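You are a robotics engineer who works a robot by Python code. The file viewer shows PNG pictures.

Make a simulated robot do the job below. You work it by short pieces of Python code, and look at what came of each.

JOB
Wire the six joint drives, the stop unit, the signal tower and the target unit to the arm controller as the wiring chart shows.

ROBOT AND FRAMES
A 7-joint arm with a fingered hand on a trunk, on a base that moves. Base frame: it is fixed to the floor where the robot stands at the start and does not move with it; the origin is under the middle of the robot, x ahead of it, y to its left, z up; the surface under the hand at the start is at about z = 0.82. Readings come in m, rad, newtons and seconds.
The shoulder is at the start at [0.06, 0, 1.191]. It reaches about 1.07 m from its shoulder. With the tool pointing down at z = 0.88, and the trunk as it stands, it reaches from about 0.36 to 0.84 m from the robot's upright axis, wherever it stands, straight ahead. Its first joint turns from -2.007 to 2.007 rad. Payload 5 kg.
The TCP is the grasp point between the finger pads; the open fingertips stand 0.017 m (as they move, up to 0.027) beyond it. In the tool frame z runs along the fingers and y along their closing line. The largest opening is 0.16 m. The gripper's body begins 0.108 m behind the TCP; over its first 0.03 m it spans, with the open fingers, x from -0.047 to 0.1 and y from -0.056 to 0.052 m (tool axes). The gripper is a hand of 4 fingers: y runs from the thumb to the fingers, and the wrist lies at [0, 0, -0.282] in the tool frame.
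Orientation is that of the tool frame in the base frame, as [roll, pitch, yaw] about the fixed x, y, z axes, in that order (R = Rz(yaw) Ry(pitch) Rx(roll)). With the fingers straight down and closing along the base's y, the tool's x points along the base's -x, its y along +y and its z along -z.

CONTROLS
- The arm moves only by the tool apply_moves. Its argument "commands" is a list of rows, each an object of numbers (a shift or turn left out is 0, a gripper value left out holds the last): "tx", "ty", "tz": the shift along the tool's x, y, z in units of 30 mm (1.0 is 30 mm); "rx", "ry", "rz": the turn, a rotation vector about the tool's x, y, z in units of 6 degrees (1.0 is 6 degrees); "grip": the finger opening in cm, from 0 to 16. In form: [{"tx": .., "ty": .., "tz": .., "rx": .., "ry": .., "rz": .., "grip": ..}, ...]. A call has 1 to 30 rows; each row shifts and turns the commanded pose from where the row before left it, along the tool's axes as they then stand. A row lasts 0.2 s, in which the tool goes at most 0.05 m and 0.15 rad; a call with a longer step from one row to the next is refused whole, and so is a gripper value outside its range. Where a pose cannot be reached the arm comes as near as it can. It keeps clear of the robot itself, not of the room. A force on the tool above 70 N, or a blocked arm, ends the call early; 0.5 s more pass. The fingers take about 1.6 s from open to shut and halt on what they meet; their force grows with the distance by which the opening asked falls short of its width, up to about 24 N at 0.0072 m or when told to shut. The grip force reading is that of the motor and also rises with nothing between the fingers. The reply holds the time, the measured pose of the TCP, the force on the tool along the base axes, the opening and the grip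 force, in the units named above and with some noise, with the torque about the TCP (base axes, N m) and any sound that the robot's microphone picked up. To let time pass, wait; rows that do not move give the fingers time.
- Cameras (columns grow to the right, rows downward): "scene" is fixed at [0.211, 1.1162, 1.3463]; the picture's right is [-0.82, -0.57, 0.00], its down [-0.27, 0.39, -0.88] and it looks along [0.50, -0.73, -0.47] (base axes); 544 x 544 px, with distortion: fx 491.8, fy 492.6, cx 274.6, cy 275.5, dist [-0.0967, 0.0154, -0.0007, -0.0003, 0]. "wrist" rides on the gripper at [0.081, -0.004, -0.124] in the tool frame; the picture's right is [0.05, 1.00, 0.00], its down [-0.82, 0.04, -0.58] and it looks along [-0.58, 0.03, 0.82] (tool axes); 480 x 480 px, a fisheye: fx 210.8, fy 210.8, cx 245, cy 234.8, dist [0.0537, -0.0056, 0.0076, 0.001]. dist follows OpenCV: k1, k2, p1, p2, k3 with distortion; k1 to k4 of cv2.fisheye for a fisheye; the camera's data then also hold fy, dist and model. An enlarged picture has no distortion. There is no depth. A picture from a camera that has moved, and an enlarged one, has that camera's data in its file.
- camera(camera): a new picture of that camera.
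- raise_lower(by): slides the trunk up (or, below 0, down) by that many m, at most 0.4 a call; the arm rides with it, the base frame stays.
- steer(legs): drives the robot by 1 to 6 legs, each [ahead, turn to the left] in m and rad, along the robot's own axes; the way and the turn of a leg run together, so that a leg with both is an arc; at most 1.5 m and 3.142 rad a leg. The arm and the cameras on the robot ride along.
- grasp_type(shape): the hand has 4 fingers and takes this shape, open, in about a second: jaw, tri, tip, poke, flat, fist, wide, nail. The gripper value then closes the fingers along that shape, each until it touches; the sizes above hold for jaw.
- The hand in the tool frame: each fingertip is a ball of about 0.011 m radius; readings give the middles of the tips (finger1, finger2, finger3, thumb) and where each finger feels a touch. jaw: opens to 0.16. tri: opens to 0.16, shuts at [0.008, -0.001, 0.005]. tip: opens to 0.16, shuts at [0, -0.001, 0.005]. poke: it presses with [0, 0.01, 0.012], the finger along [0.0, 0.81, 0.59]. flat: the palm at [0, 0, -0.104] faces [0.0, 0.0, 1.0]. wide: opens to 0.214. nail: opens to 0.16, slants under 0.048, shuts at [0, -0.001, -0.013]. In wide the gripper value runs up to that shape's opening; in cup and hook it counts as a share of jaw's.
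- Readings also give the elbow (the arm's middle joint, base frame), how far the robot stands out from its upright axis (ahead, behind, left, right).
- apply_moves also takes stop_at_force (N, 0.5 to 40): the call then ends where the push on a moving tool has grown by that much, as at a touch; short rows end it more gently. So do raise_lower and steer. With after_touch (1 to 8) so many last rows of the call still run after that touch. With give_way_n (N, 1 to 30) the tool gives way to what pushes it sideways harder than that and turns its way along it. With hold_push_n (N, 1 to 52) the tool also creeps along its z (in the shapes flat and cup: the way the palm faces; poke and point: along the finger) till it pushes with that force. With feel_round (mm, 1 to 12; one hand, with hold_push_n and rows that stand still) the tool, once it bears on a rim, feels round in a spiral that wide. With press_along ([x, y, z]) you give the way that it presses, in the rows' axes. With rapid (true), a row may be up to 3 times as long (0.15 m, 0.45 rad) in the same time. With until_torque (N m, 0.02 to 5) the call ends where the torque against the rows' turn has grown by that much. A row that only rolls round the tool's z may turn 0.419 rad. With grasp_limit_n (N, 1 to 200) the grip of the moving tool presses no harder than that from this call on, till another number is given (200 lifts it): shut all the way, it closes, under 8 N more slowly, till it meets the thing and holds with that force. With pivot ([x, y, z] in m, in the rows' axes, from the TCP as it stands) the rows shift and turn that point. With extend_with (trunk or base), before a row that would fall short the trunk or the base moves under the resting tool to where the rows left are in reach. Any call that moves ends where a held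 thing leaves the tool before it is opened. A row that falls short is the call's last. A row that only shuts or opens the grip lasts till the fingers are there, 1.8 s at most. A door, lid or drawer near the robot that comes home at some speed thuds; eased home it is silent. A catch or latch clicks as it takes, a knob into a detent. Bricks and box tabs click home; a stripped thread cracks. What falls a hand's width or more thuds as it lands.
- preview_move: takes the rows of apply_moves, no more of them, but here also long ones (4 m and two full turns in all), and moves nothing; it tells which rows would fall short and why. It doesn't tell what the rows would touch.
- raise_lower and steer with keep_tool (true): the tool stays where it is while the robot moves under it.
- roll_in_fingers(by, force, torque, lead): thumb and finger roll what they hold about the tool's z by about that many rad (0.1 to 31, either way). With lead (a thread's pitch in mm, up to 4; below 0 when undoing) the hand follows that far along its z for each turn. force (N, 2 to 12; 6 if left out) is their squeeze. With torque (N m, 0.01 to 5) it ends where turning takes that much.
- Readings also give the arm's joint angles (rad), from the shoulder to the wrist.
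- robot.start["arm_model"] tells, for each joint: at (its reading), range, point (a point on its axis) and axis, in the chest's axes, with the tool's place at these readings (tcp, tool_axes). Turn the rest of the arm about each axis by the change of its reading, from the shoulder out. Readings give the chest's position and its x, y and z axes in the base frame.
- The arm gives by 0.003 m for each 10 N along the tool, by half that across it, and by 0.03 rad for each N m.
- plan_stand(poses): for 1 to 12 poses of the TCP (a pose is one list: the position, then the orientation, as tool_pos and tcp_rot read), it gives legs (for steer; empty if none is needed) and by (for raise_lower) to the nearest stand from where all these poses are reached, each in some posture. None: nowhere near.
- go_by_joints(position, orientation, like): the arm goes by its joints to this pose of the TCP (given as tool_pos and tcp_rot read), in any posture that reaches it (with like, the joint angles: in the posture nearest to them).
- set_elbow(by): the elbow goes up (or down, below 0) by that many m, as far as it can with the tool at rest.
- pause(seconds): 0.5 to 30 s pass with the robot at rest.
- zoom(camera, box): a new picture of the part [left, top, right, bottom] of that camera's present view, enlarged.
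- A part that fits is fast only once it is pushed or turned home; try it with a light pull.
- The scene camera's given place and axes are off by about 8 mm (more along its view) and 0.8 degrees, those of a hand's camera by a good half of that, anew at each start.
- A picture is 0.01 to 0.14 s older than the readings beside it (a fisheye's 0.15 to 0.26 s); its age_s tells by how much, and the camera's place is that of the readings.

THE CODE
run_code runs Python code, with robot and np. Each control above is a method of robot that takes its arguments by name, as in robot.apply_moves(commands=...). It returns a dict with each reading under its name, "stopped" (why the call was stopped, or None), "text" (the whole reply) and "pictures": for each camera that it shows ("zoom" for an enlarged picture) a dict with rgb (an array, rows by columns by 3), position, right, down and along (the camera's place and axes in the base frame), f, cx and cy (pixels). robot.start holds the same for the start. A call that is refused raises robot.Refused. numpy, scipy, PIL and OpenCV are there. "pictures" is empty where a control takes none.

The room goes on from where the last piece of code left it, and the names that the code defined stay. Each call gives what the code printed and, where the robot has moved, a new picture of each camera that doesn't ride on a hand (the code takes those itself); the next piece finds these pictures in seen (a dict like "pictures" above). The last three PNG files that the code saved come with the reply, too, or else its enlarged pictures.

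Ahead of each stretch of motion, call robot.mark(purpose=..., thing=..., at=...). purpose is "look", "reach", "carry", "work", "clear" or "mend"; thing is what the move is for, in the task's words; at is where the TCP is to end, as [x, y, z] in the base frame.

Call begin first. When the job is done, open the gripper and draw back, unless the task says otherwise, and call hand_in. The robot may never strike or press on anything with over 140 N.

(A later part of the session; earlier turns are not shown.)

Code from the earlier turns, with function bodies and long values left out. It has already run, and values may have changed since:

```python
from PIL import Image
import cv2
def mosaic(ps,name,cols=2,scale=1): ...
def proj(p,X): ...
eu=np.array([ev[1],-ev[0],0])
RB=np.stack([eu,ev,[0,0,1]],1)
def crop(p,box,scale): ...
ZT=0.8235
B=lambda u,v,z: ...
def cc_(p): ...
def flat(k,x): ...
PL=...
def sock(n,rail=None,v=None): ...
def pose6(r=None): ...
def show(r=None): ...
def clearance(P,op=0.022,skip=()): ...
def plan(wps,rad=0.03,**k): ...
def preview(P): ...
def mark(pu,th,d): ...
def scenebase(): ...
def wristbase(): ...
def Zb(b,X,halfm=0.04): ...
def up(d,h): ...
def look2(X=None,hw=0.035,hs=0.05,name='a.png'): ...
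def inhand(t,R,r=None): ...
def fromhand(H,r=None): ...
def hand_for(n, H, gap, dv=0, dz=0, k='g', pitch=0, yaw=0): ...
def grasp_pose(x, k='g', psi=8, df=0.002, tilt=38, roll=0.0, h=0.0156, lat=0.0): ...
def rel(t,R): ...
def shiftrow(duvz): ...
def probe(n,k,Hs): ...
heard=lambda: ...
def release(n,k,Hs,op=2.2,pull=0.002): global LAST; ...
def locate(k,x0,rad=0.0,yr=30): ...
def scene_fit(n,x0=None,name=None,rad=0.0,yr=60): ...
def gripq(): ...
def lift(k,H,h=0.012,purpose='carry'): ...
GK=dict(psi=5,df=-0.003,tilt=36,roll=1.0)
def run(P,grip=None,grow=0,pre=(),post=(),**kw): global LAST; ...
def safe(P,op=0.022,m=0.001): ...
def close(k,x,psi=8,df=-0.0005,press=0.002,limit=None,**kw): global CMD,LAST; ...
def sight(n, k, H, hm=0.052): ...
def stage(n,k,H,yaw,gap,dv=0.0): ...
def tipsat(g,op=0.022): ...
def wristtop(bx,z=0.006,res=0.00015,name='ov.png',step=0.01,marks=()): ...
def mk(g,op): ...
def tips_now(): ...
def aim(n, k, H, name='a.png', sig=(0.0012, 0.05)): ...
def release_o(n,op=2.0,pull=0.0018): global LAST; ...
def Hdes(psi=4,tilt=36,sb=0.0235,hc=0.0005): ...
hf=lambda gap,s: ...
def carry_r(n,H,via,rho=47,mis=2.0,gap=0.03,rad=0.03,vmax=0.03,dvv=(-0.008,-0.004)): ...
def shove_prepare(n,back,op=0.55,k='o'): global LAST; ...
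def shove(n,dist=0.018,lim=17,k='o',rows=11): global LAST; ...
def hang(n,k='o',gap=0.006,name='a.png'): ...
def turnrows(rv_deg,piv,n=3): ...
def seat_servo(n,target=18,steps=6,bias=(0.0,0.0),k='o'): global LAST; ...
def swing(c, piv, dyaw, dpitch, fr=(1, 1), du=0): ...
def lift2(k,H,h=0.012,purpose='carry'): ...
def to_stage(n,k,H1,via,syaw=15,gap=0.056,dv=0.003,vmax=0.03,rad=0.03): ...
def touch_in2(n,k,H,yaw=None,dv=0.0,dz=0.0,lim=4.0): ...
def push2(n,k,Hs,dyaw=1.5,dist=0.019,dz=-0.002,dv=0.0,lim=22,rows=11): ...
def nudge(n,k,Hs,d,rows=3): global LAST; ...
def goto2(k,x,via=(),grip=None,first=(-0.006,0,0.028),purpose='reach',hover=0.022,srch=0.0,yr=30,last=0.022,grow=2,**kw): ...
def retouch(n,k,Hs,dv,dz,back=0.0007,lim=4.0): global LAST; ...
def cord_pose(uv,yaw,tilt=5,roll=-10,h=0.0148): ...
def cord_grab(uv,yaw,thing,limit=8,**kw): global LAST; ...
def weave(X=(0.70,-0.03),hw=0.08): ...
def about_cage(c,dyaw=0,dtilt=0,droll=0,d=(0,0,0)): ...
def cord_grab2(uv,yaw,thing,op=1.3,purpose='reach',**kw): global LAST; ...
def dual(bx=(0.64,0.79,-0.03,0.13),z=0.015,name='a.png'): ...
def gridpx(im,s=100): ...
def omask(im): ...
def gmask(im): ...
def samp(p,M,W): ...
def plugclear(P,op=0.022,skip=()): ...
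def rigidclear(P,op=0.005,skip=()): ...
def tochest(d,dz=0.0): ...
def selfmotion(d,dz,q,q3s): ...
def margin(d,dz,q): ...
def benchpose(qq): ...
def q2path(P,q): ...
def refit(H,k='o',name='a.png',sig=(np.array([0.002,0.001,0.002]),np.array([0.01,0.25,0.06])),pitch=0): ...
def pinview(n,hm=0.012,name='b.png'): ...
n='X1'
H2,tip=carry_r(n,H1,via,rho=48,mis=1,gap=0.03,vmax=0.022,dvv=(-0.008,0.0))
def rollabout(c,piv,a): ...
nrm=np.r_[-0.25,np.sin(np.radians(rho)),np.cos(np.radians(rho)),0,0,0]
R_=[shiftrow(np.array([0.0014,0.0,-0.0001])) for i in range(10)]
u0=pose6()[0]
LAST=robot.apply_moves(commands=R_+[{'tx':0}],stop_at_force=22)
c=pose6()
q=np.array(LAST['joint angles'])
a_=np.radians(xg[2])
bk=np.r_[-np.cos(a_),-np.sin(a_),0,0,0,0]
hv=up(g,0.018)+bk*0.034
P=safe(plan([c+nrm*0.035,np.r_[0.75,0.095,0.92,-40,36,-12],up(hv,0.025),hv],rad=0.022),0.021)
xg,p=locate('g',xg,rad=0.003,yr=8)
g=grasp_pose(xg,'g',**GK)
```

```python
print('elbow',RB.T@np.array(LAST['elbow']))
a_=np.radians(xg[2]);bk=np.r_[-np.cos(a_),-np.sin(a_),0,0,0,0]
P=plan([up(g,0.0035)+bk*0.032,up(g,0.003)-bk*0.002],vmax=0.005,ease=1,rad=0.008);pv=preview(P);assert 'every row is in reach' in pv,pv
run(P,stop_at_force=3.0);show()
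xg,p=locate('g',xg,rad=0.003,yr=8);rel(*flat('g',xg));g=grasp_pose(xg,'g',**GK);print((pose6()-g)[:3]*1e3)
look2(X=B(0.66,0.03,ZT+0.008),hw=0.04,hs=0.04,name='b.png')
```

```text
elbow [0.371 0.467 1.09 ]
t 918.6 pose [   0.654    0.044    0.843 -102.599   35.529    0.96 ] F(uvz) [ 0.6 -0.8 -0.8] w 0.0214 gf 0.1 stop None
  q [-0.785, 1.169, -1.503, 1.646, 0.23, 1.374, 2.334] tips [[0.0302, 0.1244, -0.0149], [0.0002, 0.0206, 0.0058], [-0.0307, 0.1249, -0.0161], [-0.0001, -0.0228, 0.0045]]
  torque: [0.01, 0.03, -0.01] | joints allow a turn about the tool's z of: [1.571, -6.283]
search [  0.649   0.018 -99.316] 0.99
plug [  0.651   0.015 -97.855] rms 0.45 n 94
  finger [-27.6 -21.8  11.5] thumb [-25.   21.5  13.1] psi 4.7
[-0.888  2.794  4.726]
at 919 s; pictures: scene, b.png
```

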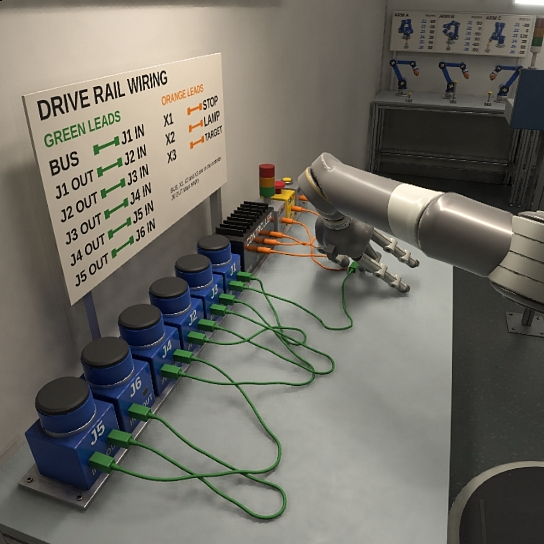

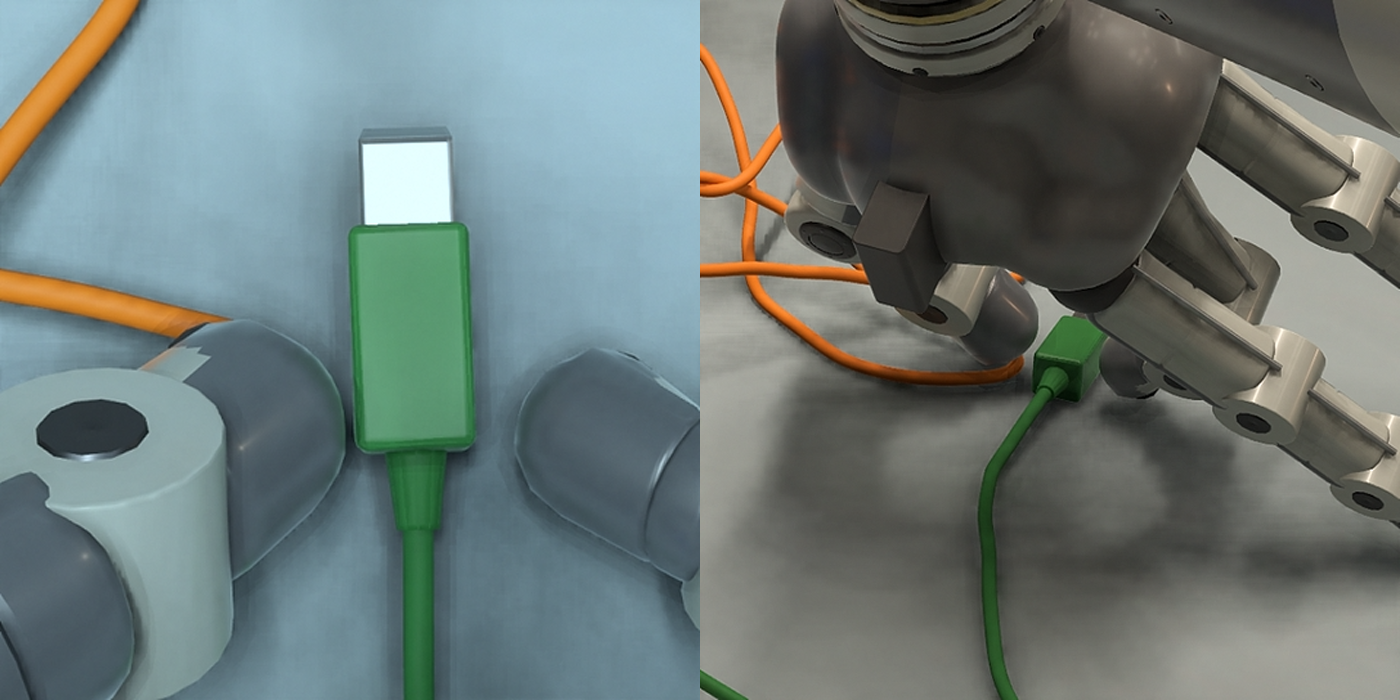

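```python
c=pose6();e=g+bk*0.0012
P=np.array([np.r_[e[:2],z_,e[3:]] for z_ in np.arange(c[2]-0.001,g[2]-0.0042,-0.0012)])
run(P,stop_at_force=3.0);print('dz %.1f'%((pose6()[2]-g[2])*1e3));show();print(tips_now())
xg,p=locate('g',xg);rel(*flat('g',xg))
look2(X=B(0.665,0.033,ZT+0.008),hw=0.035,hs=0.02,name='b.png')
```

```text
dz 0.9
t 920.4 pose [   0.656    0.043    0.839 -102.494   35.993    1.326] F(uvz) [-1.1 -0.6  1.8] w 0.021 gf 0.1 stop stopped in row 6: the force on the tool changed by as much as was asked; the commanded pose now lies on the row's line, as far along as the tool got
  q [-0.782, 1.18, -1.501, 1.642, 0.239, 1.365, 2.342] tips [[0.0302, 0.1244, -0.0149], [0.0002, 0.0206, 0.0058], [-0.0307, 0.1249, -0.0161], [-0.0001, -0.0228, 0.0045]]
  torque: [0.01, -0.03, -0.02] | touch: [-, -, -, [-0.0082, -0.0265, 0.0197]] | joints allow a turn about the tool's z of: [1.571, -6.283] | stopped in row 6: the force on the tool changed by as much as was asked; the commanded pose now lies on the row's line, as far along as the tool got
[[0.53  0.055 0.046]
 [0.635 0.044 0.015]
 [0.541 0.104 0.012]
 [0.677 0.036 0.016]]
plug [  0.651   0.017 -97.771] rms 0.41 n 92
  finger [-24.5 -19.4   7.6] thumb [-21.9  23.9   9.5] psi 4.7
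at 920 s; pictures: scene, b.png
```

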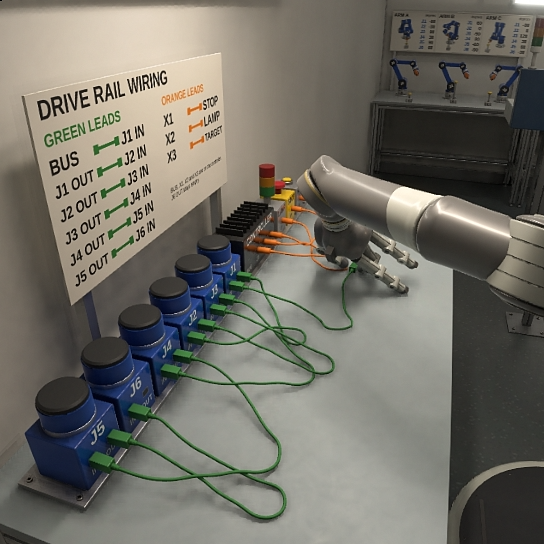

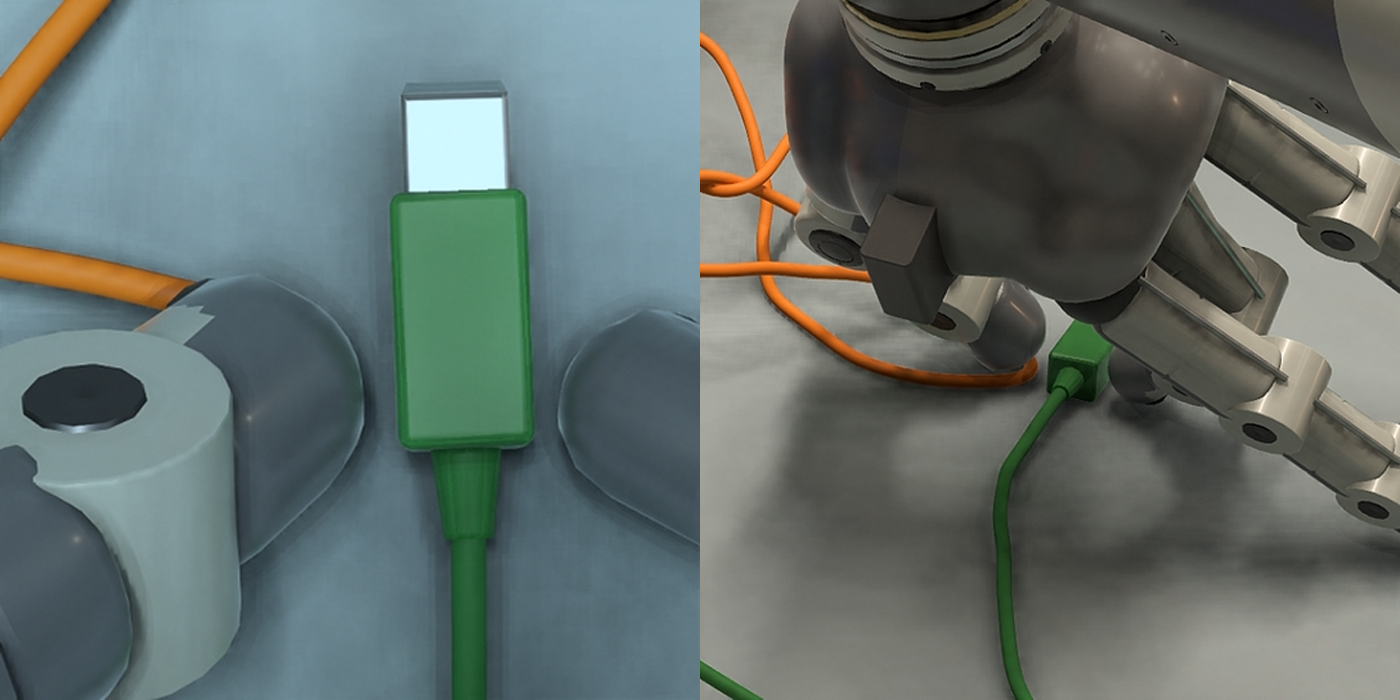

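```python
xg,H0=close('g',xg,press=0.002,limit=12,**GK)
H1,pw=lift('g',H0,h=0.016);show()
look2(X=B(0.665,0.033,ZT+0.012),hw=0.04,hs=0.02,name='b.png')
```

```text
plug [  0.651   0.017 -97.759] rms 0.41 n 94
  finger [-24.5 -19.5   7.6] thumb [-22.   23.8   9.5] psi 4.7
  xy error [-1.   0.5]
plug [   0.651    0.018 -100.931] rms 1.19 n 66
  finger [-23.9 -14.3   8.5] thumb [-23.3  18.9  10.2] psi 1.5
  w 0.0116 gf 11.8 F [ 0.1 -0.1  7.8]
  normals down: finger -5 thumb 8 w 0.0093 gf 5.5
  finger [-22.2 -15.1   7.2] thumb [-21.7  18.    8.7] psi 1.2
t 922.6 pose [   0.657    0.042    0.855 -102.426   35.819    1.189] F(uvz) [-0.2 -1.   0.2] w 0.0093 gf 5.5 stop None
  q [-0.784, 1.162, -1.517, 1.63, 0.213, 1.391, 2.328] tips [[0.0297, 0.1058, 0.0], [0.0002, 0.0148, 0.0064], [-0.0296, 0.1061, -0.001], [0.0004, -0.0183, 0.0057]]
  torque: [-0.01, -0.03, 0.01] | touch: [-, [-0.0004, 0.0076, 0.0053], -, [-0.0012, -0.0076, 0.0062]] | joints allow a turn about the tool's z of: [1.571, -6.109]
at 923 s; pictures: scene, b.png
```

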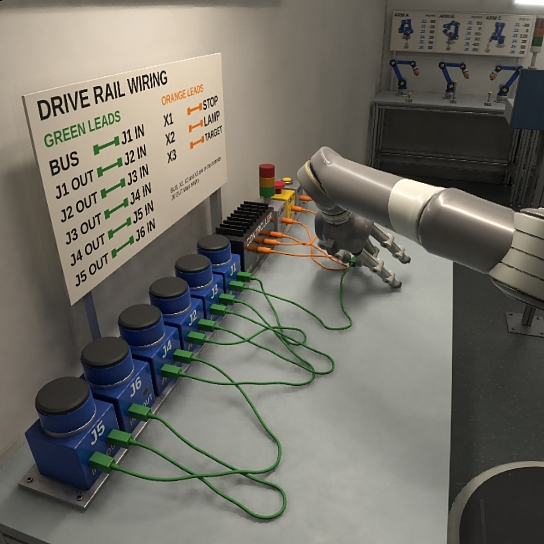

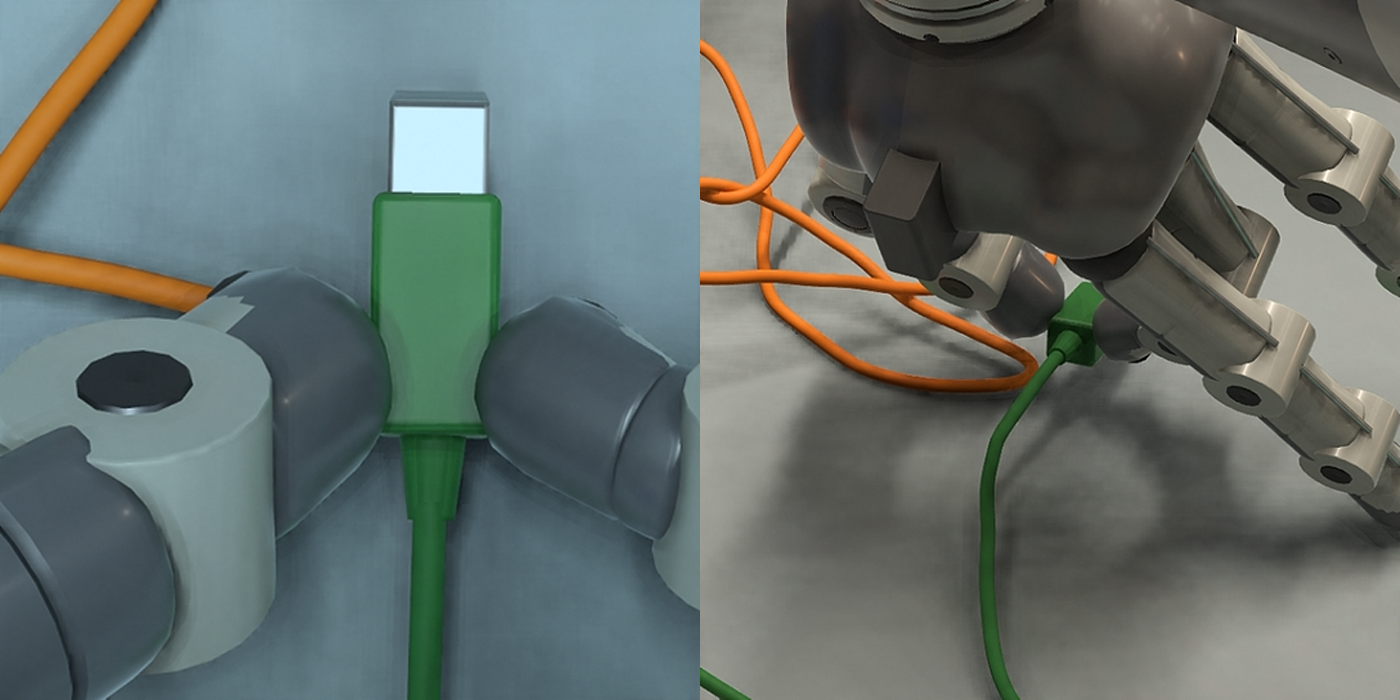

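```python
n='BUS';c=pose6();q=np.array(LAST['joint angles'])
d=stage(n,'g',H1,10,0.052,dv=0.003);e=hand_for(n,H1,0.0,k='g',yaw=-3);print(d,plugclear([d],0.01),plugclear([e],0.01),rigidclear([e],0.01),clearance([e],0.01))
via=[np.r_[0.66,0.055,0.892,-98,36,0],np.r_[0.715,0.115,0.905,-40,36,0],lambda d:d+[-0.010,-0.003,0.022,-6,0,0]]
Pt=plan([v(d) if callable(v) else v for v in via]+[d],rad=0.03,vmax=0.03,wmax=0.11);print(q2path(Pt[::3],q)[:,1])
H2,ds=to_stage(n,'g',H1,via,syaw=10,gap=0.052,dv=0.003);show()
H3,tip=aim(n,'g',H2,sig=(np.array([.0008,.0008,.001]),np.array([.02,.12,.02])))
```

```text
[ 0.781  0.145  0.878  8.767 36.053  1.464] {'X2': 0.0098} {'X2': -0.0029, 'X1': 0.0142} {'X2': 0.0065, 'X1': 0.0163} {'ctl': -0.0054, 'fins': 0.0046}
[0.511 0.418 0.335 0.264 0.225 0.238 0.305]
stage [ 0.781  0.145  0.878  8.767 36.053  1.464] ins yaw -4.0
rows 21 {'table': 0.0105}
Traceback (most recent call last):
  File "code338", line 5, in <module>
    H2,ds=to_stage(n,'g',H1,via,syaw=10,gap=0.052,dv=0.003);show()
          ~~~~~~~~^^^^^^^^^^^^^^^^^^^^^^^^^^^^^^^^^^^^^^^^^
  File "code170", line 6, in to_stage
    H2,ds,o,pw,m=sight(n,k,H1);print('q %.2f'%o['q'],o['dv'],o['dz'],ds,len(m['I']),H2[0]-H1[0],touches(),LAST['grip_force'],ck);gripq()
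                 ~~~~~^^^^^^^^
  File "code72", line 4, in sight
    t,R=fromhand(H);P0,Rt=st();b=dict(W1);b['position']=P0+Rt@MOUNT_T;b['right'],b['down'],b['along']=(Rt@MOUNT_R).T;b['cam']='wrist'
                                 ~~~~^^^^
TypeError: cannot convert dictionary update sequence element #0 to a sequence
at 928 s; pictures: scene
```

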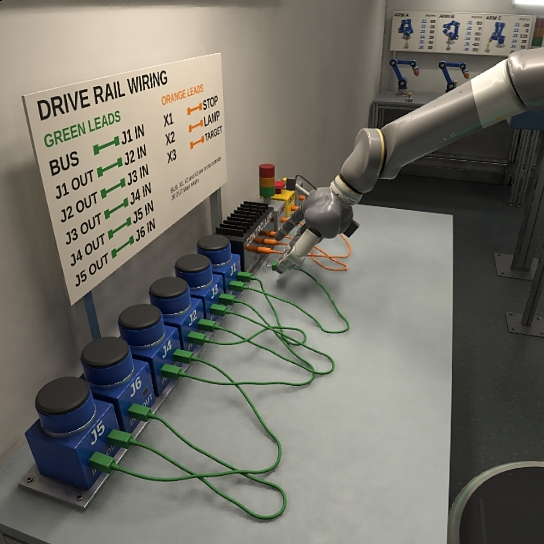

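```python
W1=wristbase();show();gripq()
H2,ds_,o,pw,m=sight(n,'g',H1);print('q %.2f'%o['q'],o['dv'],o['dz'],len(m['I']),H2[0]-H1[0]);mosaic([pw,o['im']],'b.png')
H3,tip=aim(n,'g',H2,sig=(np.array([.0008,.0008,.001]),np.array([.02,.12,.02])));rel(*fromhand(H3))
Hh=(H3[0],H2[1])
for y_ in(-2.5,-3.5):
    e=hand_for(n,Hh,0.0,k='g',yaw=y_);print(e,clearance([e],0.01),plugclear([e],0.01),rigidclear([e],0.01))
```

```text
t 927.6 pose [ 0.78   0.144  0.878  8.563 36.163  1.184] F(uvz) [ 0.  -0.3 -1.1] w 0.0093 gf 10.4 stop None
  q [-0.183, 0.393, -0.531, 1.819, 0.744, 0.634, 0.361] tips [[0.0298, 0.0941, 0.0053], [0.0, 0.0138, 0.006], [-0.0298, 0.0937, 0.0043], [0.0011, -0.0177, 0.0047]]
  mean force: [0.05, 0.17, -0.3] | torque: [-0.02, -0.03, -0.02] | touch: [-, [0.0002, 0.0067, 0.0057], -, [-0.0026, -0.0082, 0.0073]] | joints allow a turn about the tool's z of: [2.967, -4.712]
  normals down: finger -4 thumb 25 w 0.0093 gf 10.4
q 0.82 0.0006000000000000001 0.0006000000000000001 54 [ 0. -0.  0.]
socket [(0.83, array([-0.2, -0.4, -0.1])), (0.76, array([-0.1, -0.1,  0.1]))] 
 tip [-40.8   7.8  -0.9] moved [-0.3 -0.5 -0.9] ang [10.  -1.1 -0.7] was [10.   0.1 -0.3] sd [0.1 0.1 0.1] [1.  0.8 0.4] [53, 44]
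  finger [-22.5 -13.6   7.8] thumb [-21.6  17.8  10.6] psi 1.5
[ 0.833  0.144  0.879 -4.012 36.052  1.464] {'ctl': -0.006, 'fins': 0.004} {'X2': -0.0032, 'X1': 0.0149} {'X2': 0.0075, 'X1': 0.017}
[ 0.833  0.144  0.879 -5.012 36.052  1.464] {'ctl': -0.0043, 'fins': 0.0057} {'X2': -0.0017, 'X1': 0.0152} {'X2': 0.0075, 'X1': 0.0176, 'J1O': 0.0199}
at 928 s; pictures: b.png, a.png
```

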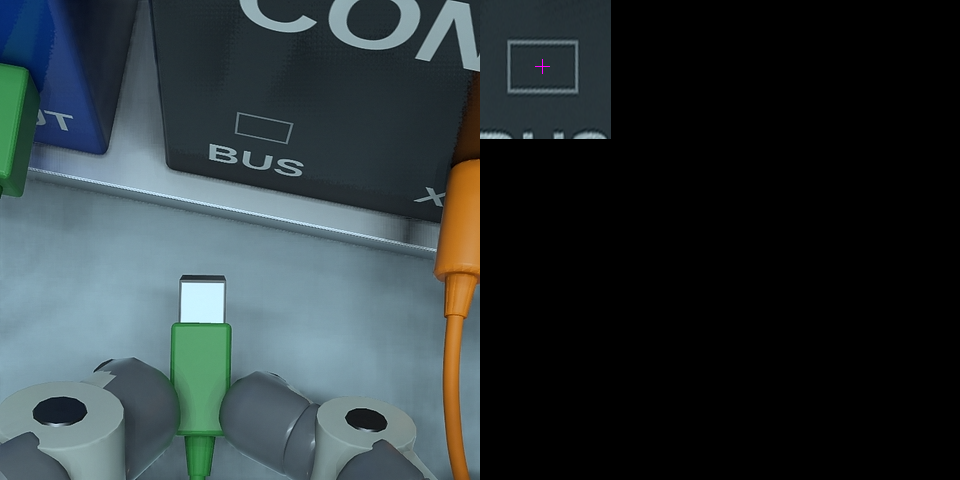

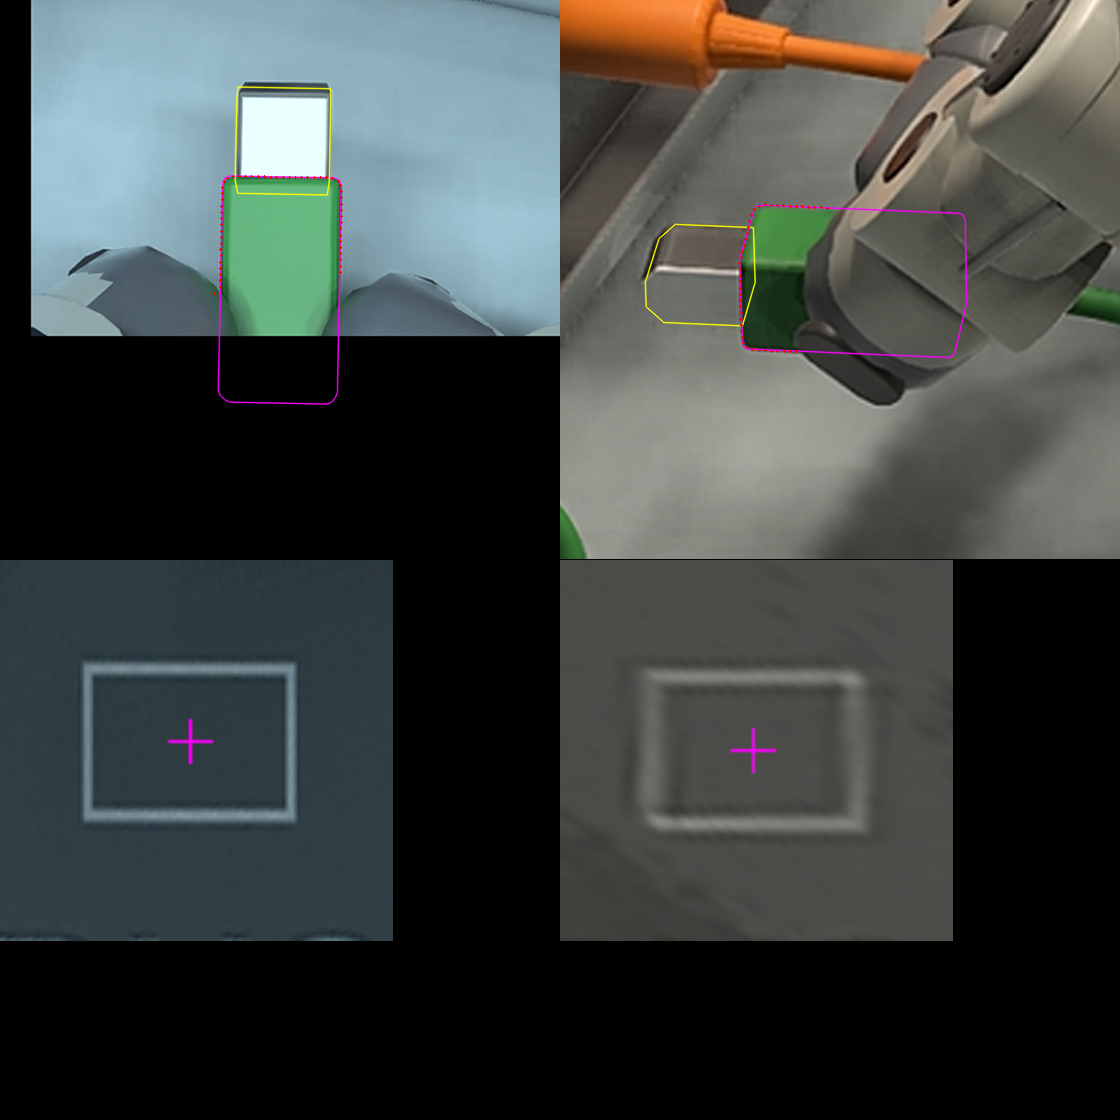

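```python
Hs=touch_in2(n,'g',Hh,yaw=-3.2,dv=0.0006,dz=0.0008)
```

```text
11 {'ctl': 0.0069, 'fins': 0.0169} yaw -3.2
[0.82  0.147 0.878] F [-1.2 -0.1 -0. ] gf 10.8 w 0.0091 slip [0. 0. 0.] gap 13.4 ['mean force: [-1.15, -0.45, -0.02]', 'torque: [-0.01, 0.02, 0.01]', 'touch: [-, [-0.001, 0.0067, 0.0064], -, [-0.0012, -0.008, 0.0066]]', 'a touch in row 9; it went on from row 12']
  normals down: finger -2 thumb 16 w 0.0091 gf 10.8
[-1.   2.6 -1.1] 931.0
at 931 s; pictures: scene, b.png
```

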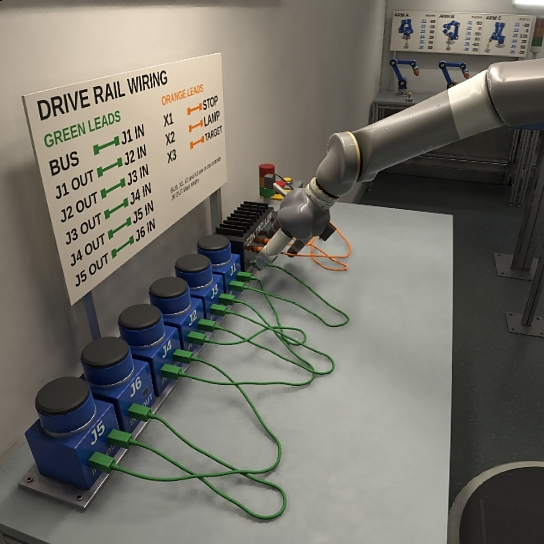

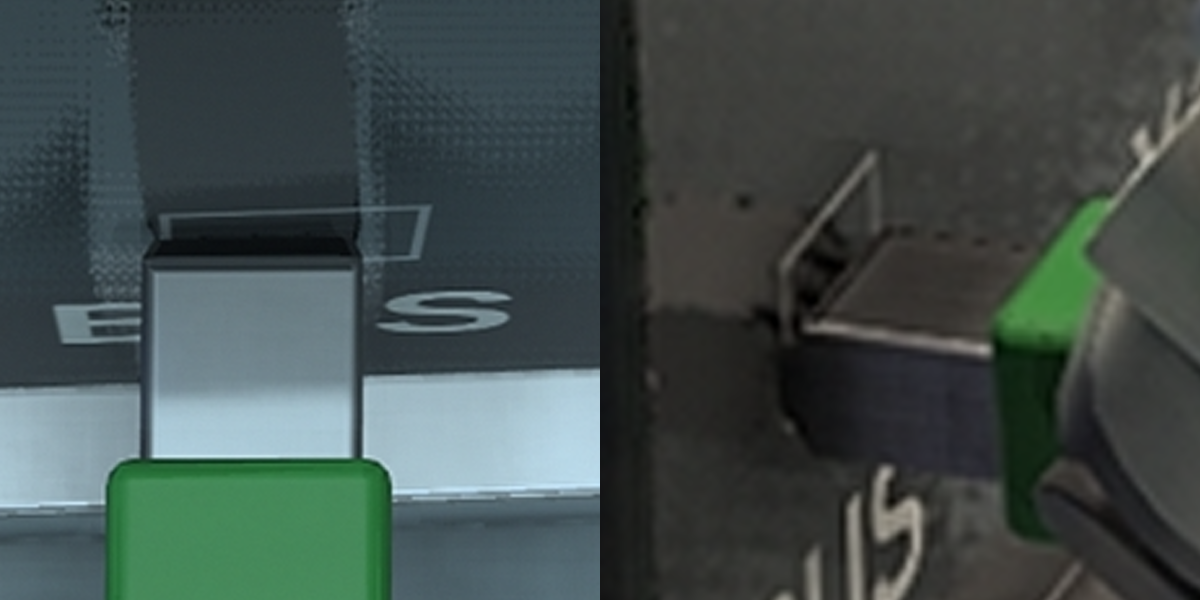

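```python
print(n, pose6().round(4)); probe(n,'g',Hs); o=pinview(n)
```

```text
BUS [ 0.82   0.147  0.878 -4.806 35.936  1.327]
[0.82  0.147 0.878] F [-1.2 -0.1 -0. ] gf 10.8 w 0.0091 slip [0. 0. 0.] gap 13.3 ['mean force: [-1.15, -0.45, -0.02]', 'torque: [-0.01, 0.02, 0.01]', 'touch: [-, [-0.001, 0.0067, 0.0064], -, [-0.0012, -0.008, 0.0066]]', 'a touch in row 9; it went on from row 12']
socket px [344. 205.] per mm: u [ -1.1 -29.1] v [-29.1   1.1] z [ 0.6 -8.2]
socket px [213. 330.] per mm: u [-27.4  -3.9] v [-10.2  12.8] z [ -0.9 -25.9]
at 931 s; pictures: b.png
```

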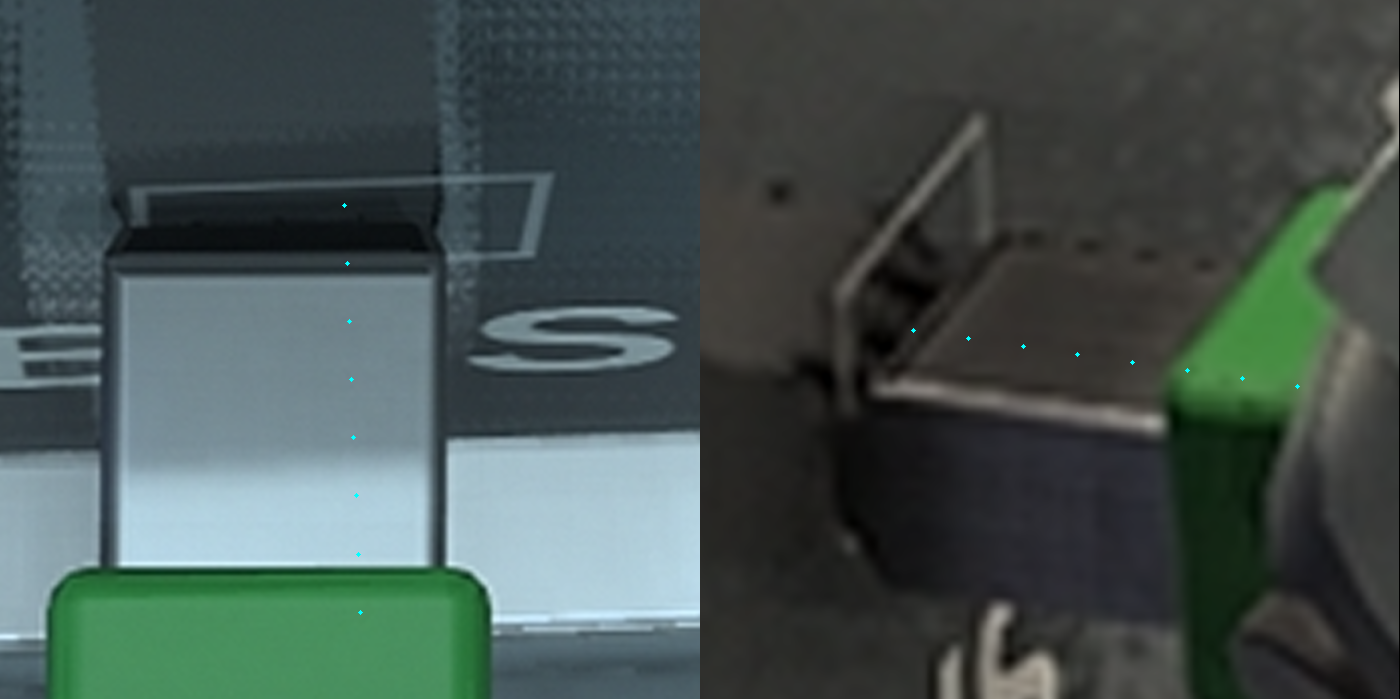

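```python
retouch(n,'g',Hs,-0.0022,0.0017)
```

```text
went 3.6
[0.823 0.145 0.881] F [-1.3  0.2 -0.4] gf 10.6 w 0.0096 slip [-0.3 -0.2  0. ] gap 10.1 ['mean force: [-1.32, -0.17, -0.4]', 'torque: [-0.01, 0.0, -0.02]', 'touch: [-, [-0.0008, 0.0068, 0.0066], -, [-0.0016, -0.0078, 0.007]]', 'a touch in row 9; it went on from row 10']
  normals down: finger -1 thumb 19 w 0.0096 gf 10.6
at 934 s; pictures: scene, b.png
```

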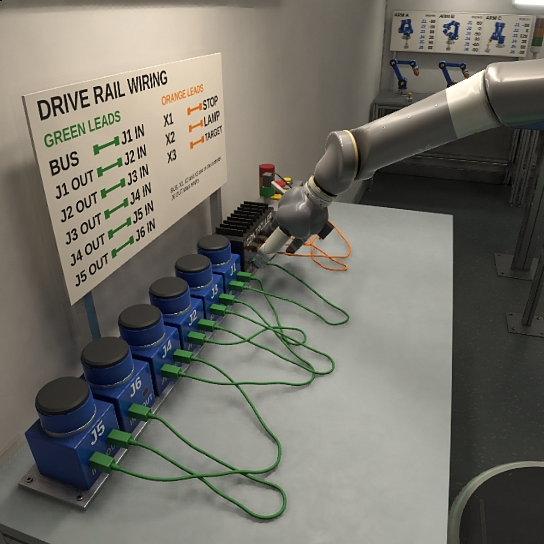

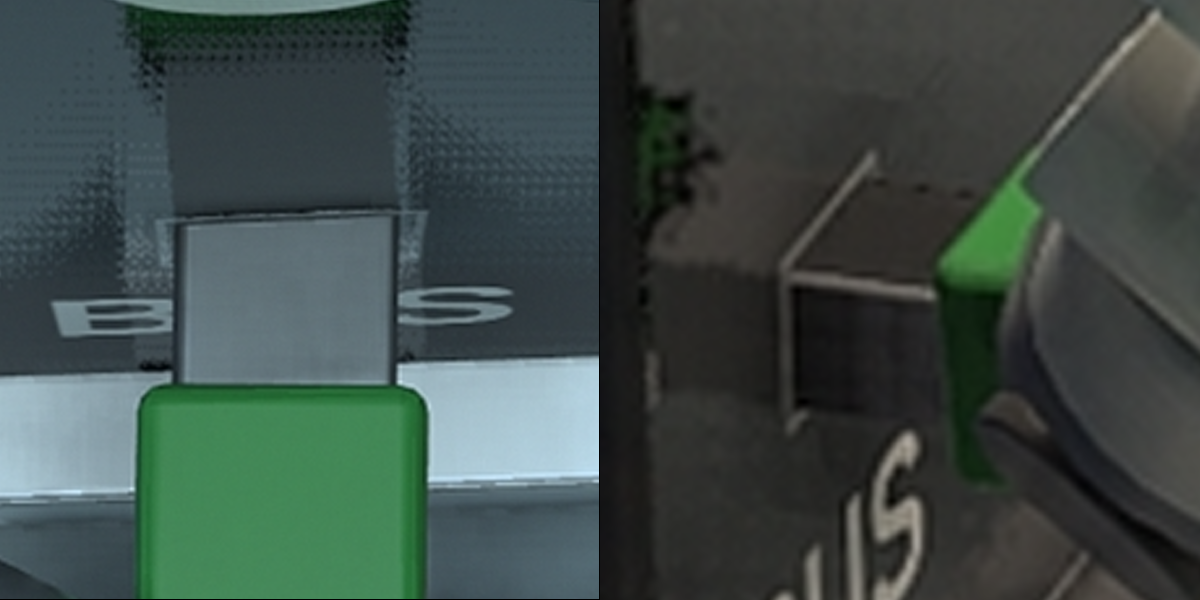

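```python
print(push2(n,'g',Hs,dyaw=0,dv=-0.0012,dz=-0.002,dist=0.020,lim=25))
```

```text
[0.833 0.144 0.878] F [-6.   2.   3.6] gf 24.3 w 0.0094 slip [-0.5  0.8  0. ] gap 0.4 ['mean force: [-6.35, 0.2, 3.59]', 'torque: [0.01, -0.02, -0.11]', 'touch: [[0.0387, 0.0941, 0.01], [-0.0009, 0.0068, 0.0064], -, [-0.001, -0.0079, 0.0071]]', 'a touch in row 12; it went on from row 13', 'heard: snap']
  normals down: finger 11 thumb 18 w 0.0094 gf 24.3
['heard: snap']
at 937 s; pictures: scene, b.png
```

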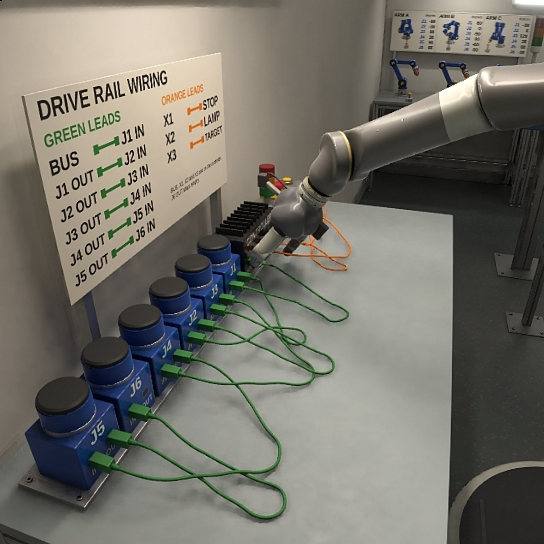

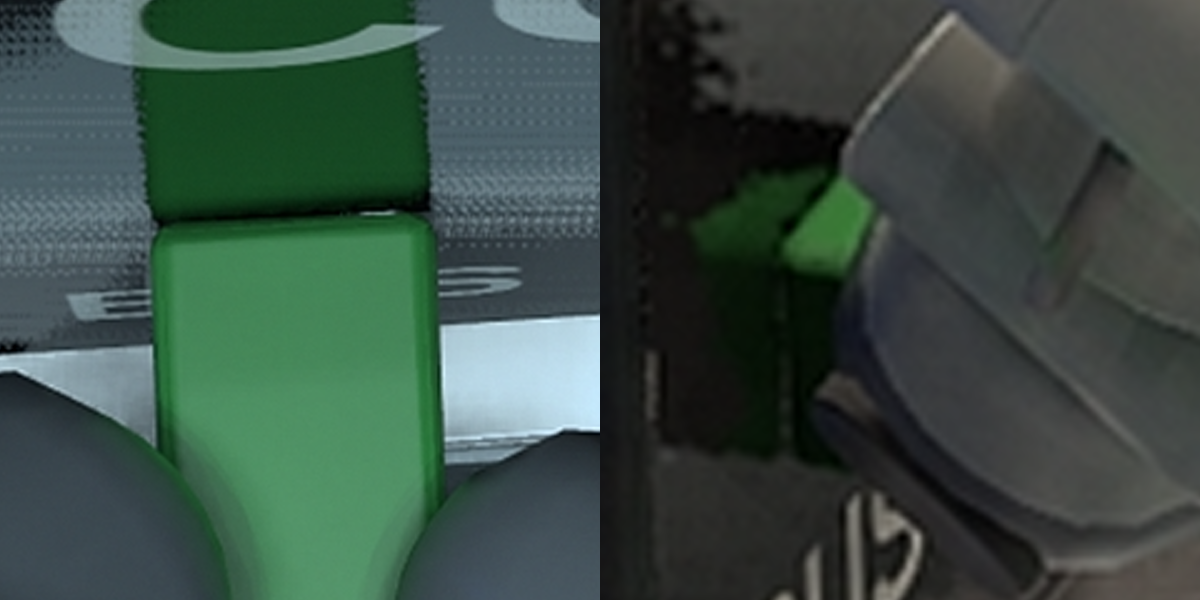

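```python
release(n,'g',inhand(sock(n),RB),op=1.9)
print(pose6().round(4)); print(LAST['text'][:900])
```

```text
[0.833 0.144 0.879] F [3.2 1.7 0.5] gf 23.6 w 0.0093 slip [-0.4  0.1  0. ] gap 0.8 ['torque: [0.02, -0.09, -0.04]', 'touch: [[0.038, 0.0934, 0.0099], [-0.0009, 0.0067, 0.0062], -, [-0.0019, -0.008, 0.0067]]']
[ 0.833  0.144  0.878 -6.333 36.058  1.742]
clock: 939.2
tool_pos: [0.7564, 0.3767, 0.8785]
tcp_rot: [-3.104, -0.629, 0.158]
contact_force: [-0.2, -0.7, -0.2]
mean force: [-0.48, 0.32, 0.72]
torque: [0.04, -0.03, 0.02]
gripper_width: 0.0184
grip_force: 0.0
shape: tip
fingertips: [[0.0301, 0.0963, 0.0035], [-0.0002, 0.0188, 0.0064], [-0.0302, 0.095, 0.0041], [-0.0005, -0.0216, 0.0039]]
joint angles: [-0.368, 0.543, -0.705, 1.663, 0.644, 0.597, 0.833]
elbow: [0.2329, 0.3687, 1.2584]
joints allow a turn about the tool's z of: [2.618, -5.061]
trunk travel left (down, up): [-0.553, 0.437]
robot x, y, heading: [-0.0148, 0.224, 0.336]
stands out: [0.807, 0.302, 0.345, 0.345]
chest position: [-0.014, 0.2226, 0.9428]
chest axes: [[0.9448, 0.3277, -0.0001], [-0.3277, 0.9448, -0.0001], [0.0, 0.0001, 1.0]]
at 939 s; pictures: scene, b.png
```

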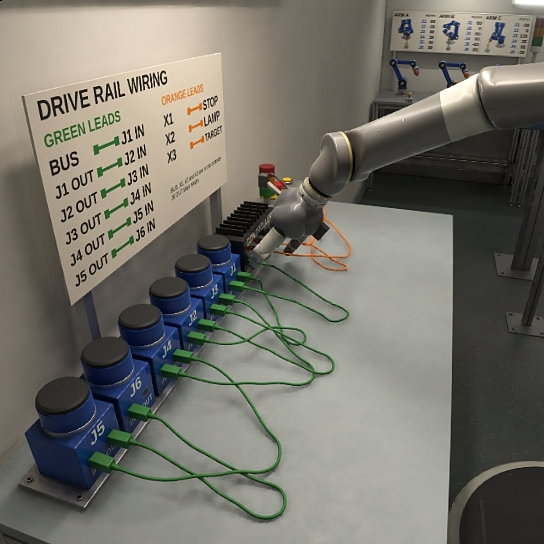

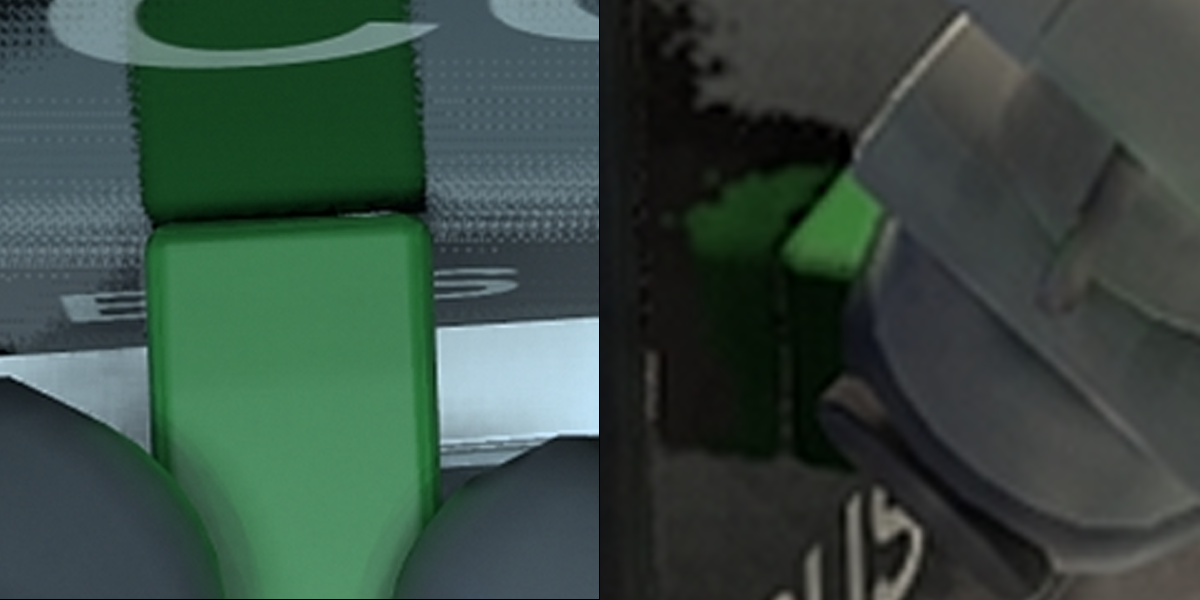

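```python
c=pose6()
w1=c+[-0.008,0,0.035,0,0,0]
e=np.array([0.70,0.11,0.99,-10,30,0])
P=plan([w1,e]);print(len(P),clearance(P),plugclear(P),rigidclear(P,0.02));print(preview(P)[:300])
q=np.array(LAST['joint angles']) if 'joint angles' in LAST else None
print([k for k in LAST.keys()])
print(q2path(P,np.array([-0.368, 0.543, -0.705, 1.663, 0.644, 0.597, 0.833])).round(2))
```

```text
7 {'drives': 0.0193, 'ctl': 0.0113} {'X2': 0.017, 'X1': 0.0191, 'BUS': 0.0101} {'BUS': 0.0085}
every row is in reach
fingertips at the last pose, as now bent (base frame): [[0.678, 0.212, 1.002], [0.644, 0.287, 0.985], [0.626, 0.208, 0.972], [0.638, 0.326, 0.987]]
['stopped', 'text', 'clock', 'tool_pos', 'tcp_rot', 'contact_force', 'mean force', 'torque', 'gripper_width', 'grip_force', 'shape', 'fingertips', 'joint angles', 'elbow', "joints allow a turn about the tool's z of", 'trunk travel left (down, up)', 'robot x, y, heading', 'stands out', 'chest position', 'chest axes', 'pictures']
[[-0.03  0.44 -0.25  1.66  0.19  0.51  1.2   0.  ]
 [-0.03  0.39 -0.25  1.66  0.13  0.56  1.23  0.  ]
 [-0.03  0.32 -0.25  1.71  0.05  0.62  1.26  0.  ]
 [-0.02  0.24 -0.25  1.75 -0.03  0.68  1.28  0.  ]
 [-0.01  0.17 -0.25  1.78 -0.1   0.75  1.3   0.  ]
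 [-0.01  0.12 -0.25  1.8  -0.15  0.81  1.3   0.  ]
 [-0.    0.09 -0.25  1.81 -0.17  0.83  1.3   0.  ]]
at 939 s; pictures: scene
```

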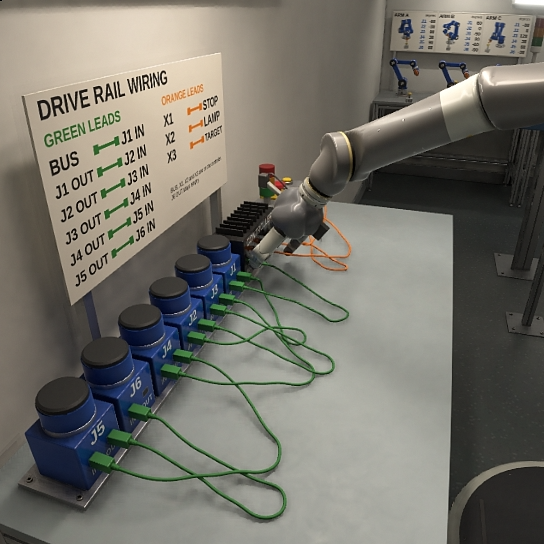

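```python
for e in ([0.73,0.09,0.99,-12,18,0],[0.74,0.08,0.99,-12,25,0],[0.73,0.06,0.99,-12,22,0]):
    e=np.array(e,float);P=plan([w1,e]);print(e,len(P),clearance(P),rigidclear(P,0.02),preview(P)[:22]);print(q2path(P,np.array(LAST['joint angles']))[-1].round(2))
    print(clearance(P[-3:],0.08))
```

```text
[  0.73   0.09   0.99 -12.    18.     0.  ] 7 {'drives': 0.0191, 'ctl': 0.011} {'BUS': 0.0077} every row is in reach

[ 0.05  0.31 -0.25  1.48 -0.24  1.24  1.17  0.  ]
{}
[  0.74   0.08   0.99 -12.    25.     0.  ] 7 {'drives': 0.019, 'ctl': 0.011} {'BUS': 0.0076} every row is in reach

[ 0.06  0.26 -0.25  1.57 -0.17  1.03  1.21  0.  ]
{}
[  0.73   0.06   0.99 -12.    22.     0.  ] 7 {'drives': 0.0192, 'ctl': 0.0113} {'BUS': 0.0083} every row is in reach

[ 0.1   0.28 -0.25  1.53 -0.18  1.12  1.14  0.  ]
{}
at 939 s; pictures: scene
```

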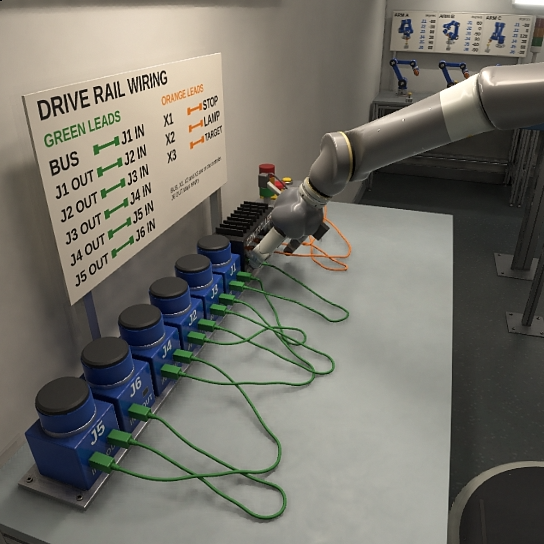

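```python
e=np.array([0.735,0.07,0.99,-12,24,0.]);P=plan([w1,e]);safe(P)
mark('clear','green lead at BUS',e);run(P,grip=8,grow=len(P)-3);print(pose6().round(3),LAST['contact_force'],heard(),LAST['gripper_width'])
Image.fromarray(robot.camera(camera='wrist')['pictures']['wrist']['rgb']).resize((960,960),Image.LANCZOS).save('a.png')
```

```text
rows 7 {'drives': 0.0191, 'ctl': 0.0111}
[  0.735   0.068   0.989 -11.567  23.491  -0.031] [0.0, -0.8, -0.1] [] 0.0791
at 941 s; pictures: scene, a.png
```

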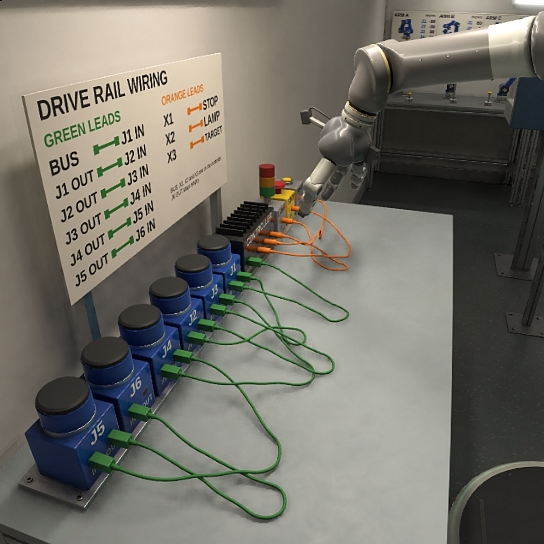

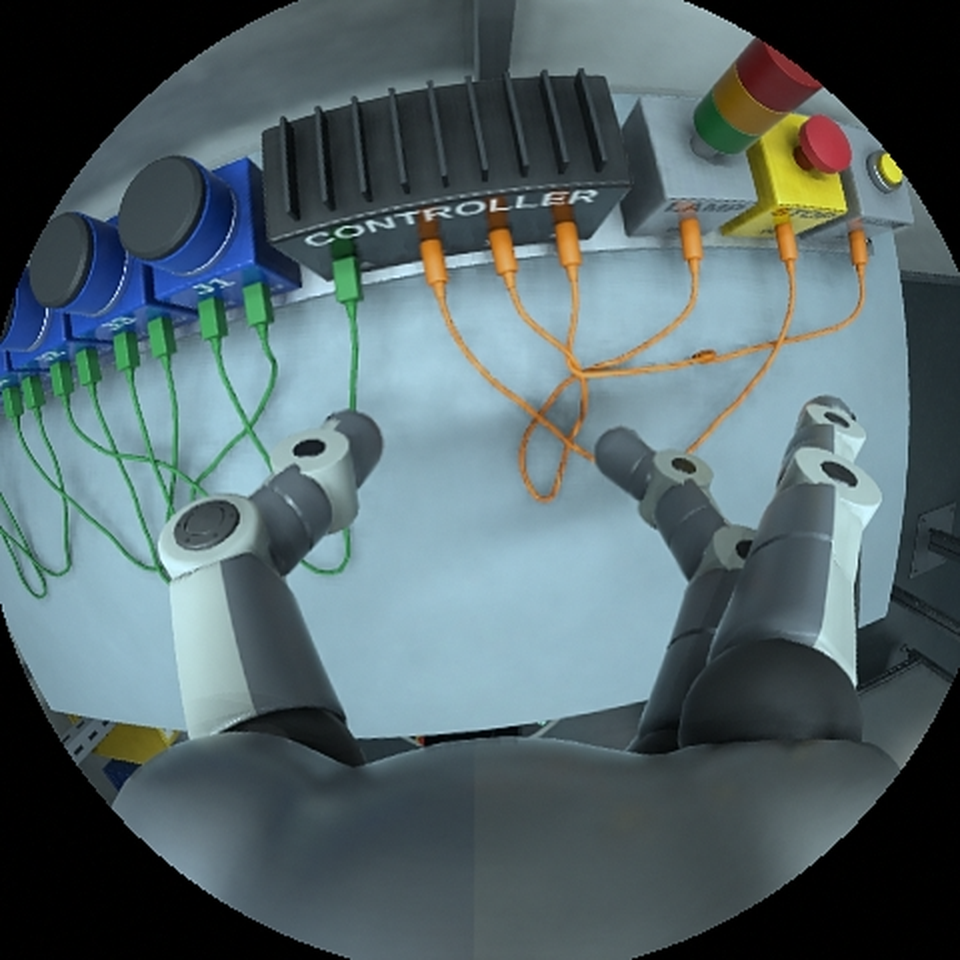

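```python
def tile(b,n,hm=0.022,sz=400):
    p=Zb(b,sock(n)-eu*0.008,0.03);pc=cc_(p);c_=proj(pc,sock(n)-eu*0.008)[0];h=hm*pc['f']/((sock(n)-pc['position'])@pc['along'])
    im=crop(pc,[c_[0]-h,c_[1]-h,c_[0]+h,c_[1]+h],sz/(2*h))['rgb'].copy();im=cv2.resize(im,(sz,sz));cv2.putText(im,n,(5,22),0,0.7,(255,255,0),2);return im
wb=wristbase();sb=scenebase()
ns=['BUS','X1','X2','X3','LAMP','STOP','TGT','J1I']
T=[tile(wb,x) for x in ns];Image.fromarray(np.vstack([np.hstack(T[:4]),np.hstack(T[4:])])).save('a.png')
T=[tile(sb,x) for x in ns];Image.fromarray(np.vstack([np.hstack(T[:4]),np.hstack(T[4:])])).save('b.png')
ns2=['J5I','J5O','J6I','J6O','J4I','J4O','J2I','J2O','J3I','J3O','J1I','J1O']
T=[tile(sb,x) for x in ns2];Image.fromarray(np.vstack([np.hstack(T[:4]),np.hstack(T[4:8]),np.hstack(T[8:])])).save('c.png')
```

```text
at 941 s; pictures: a.png, b.png, c.png
```

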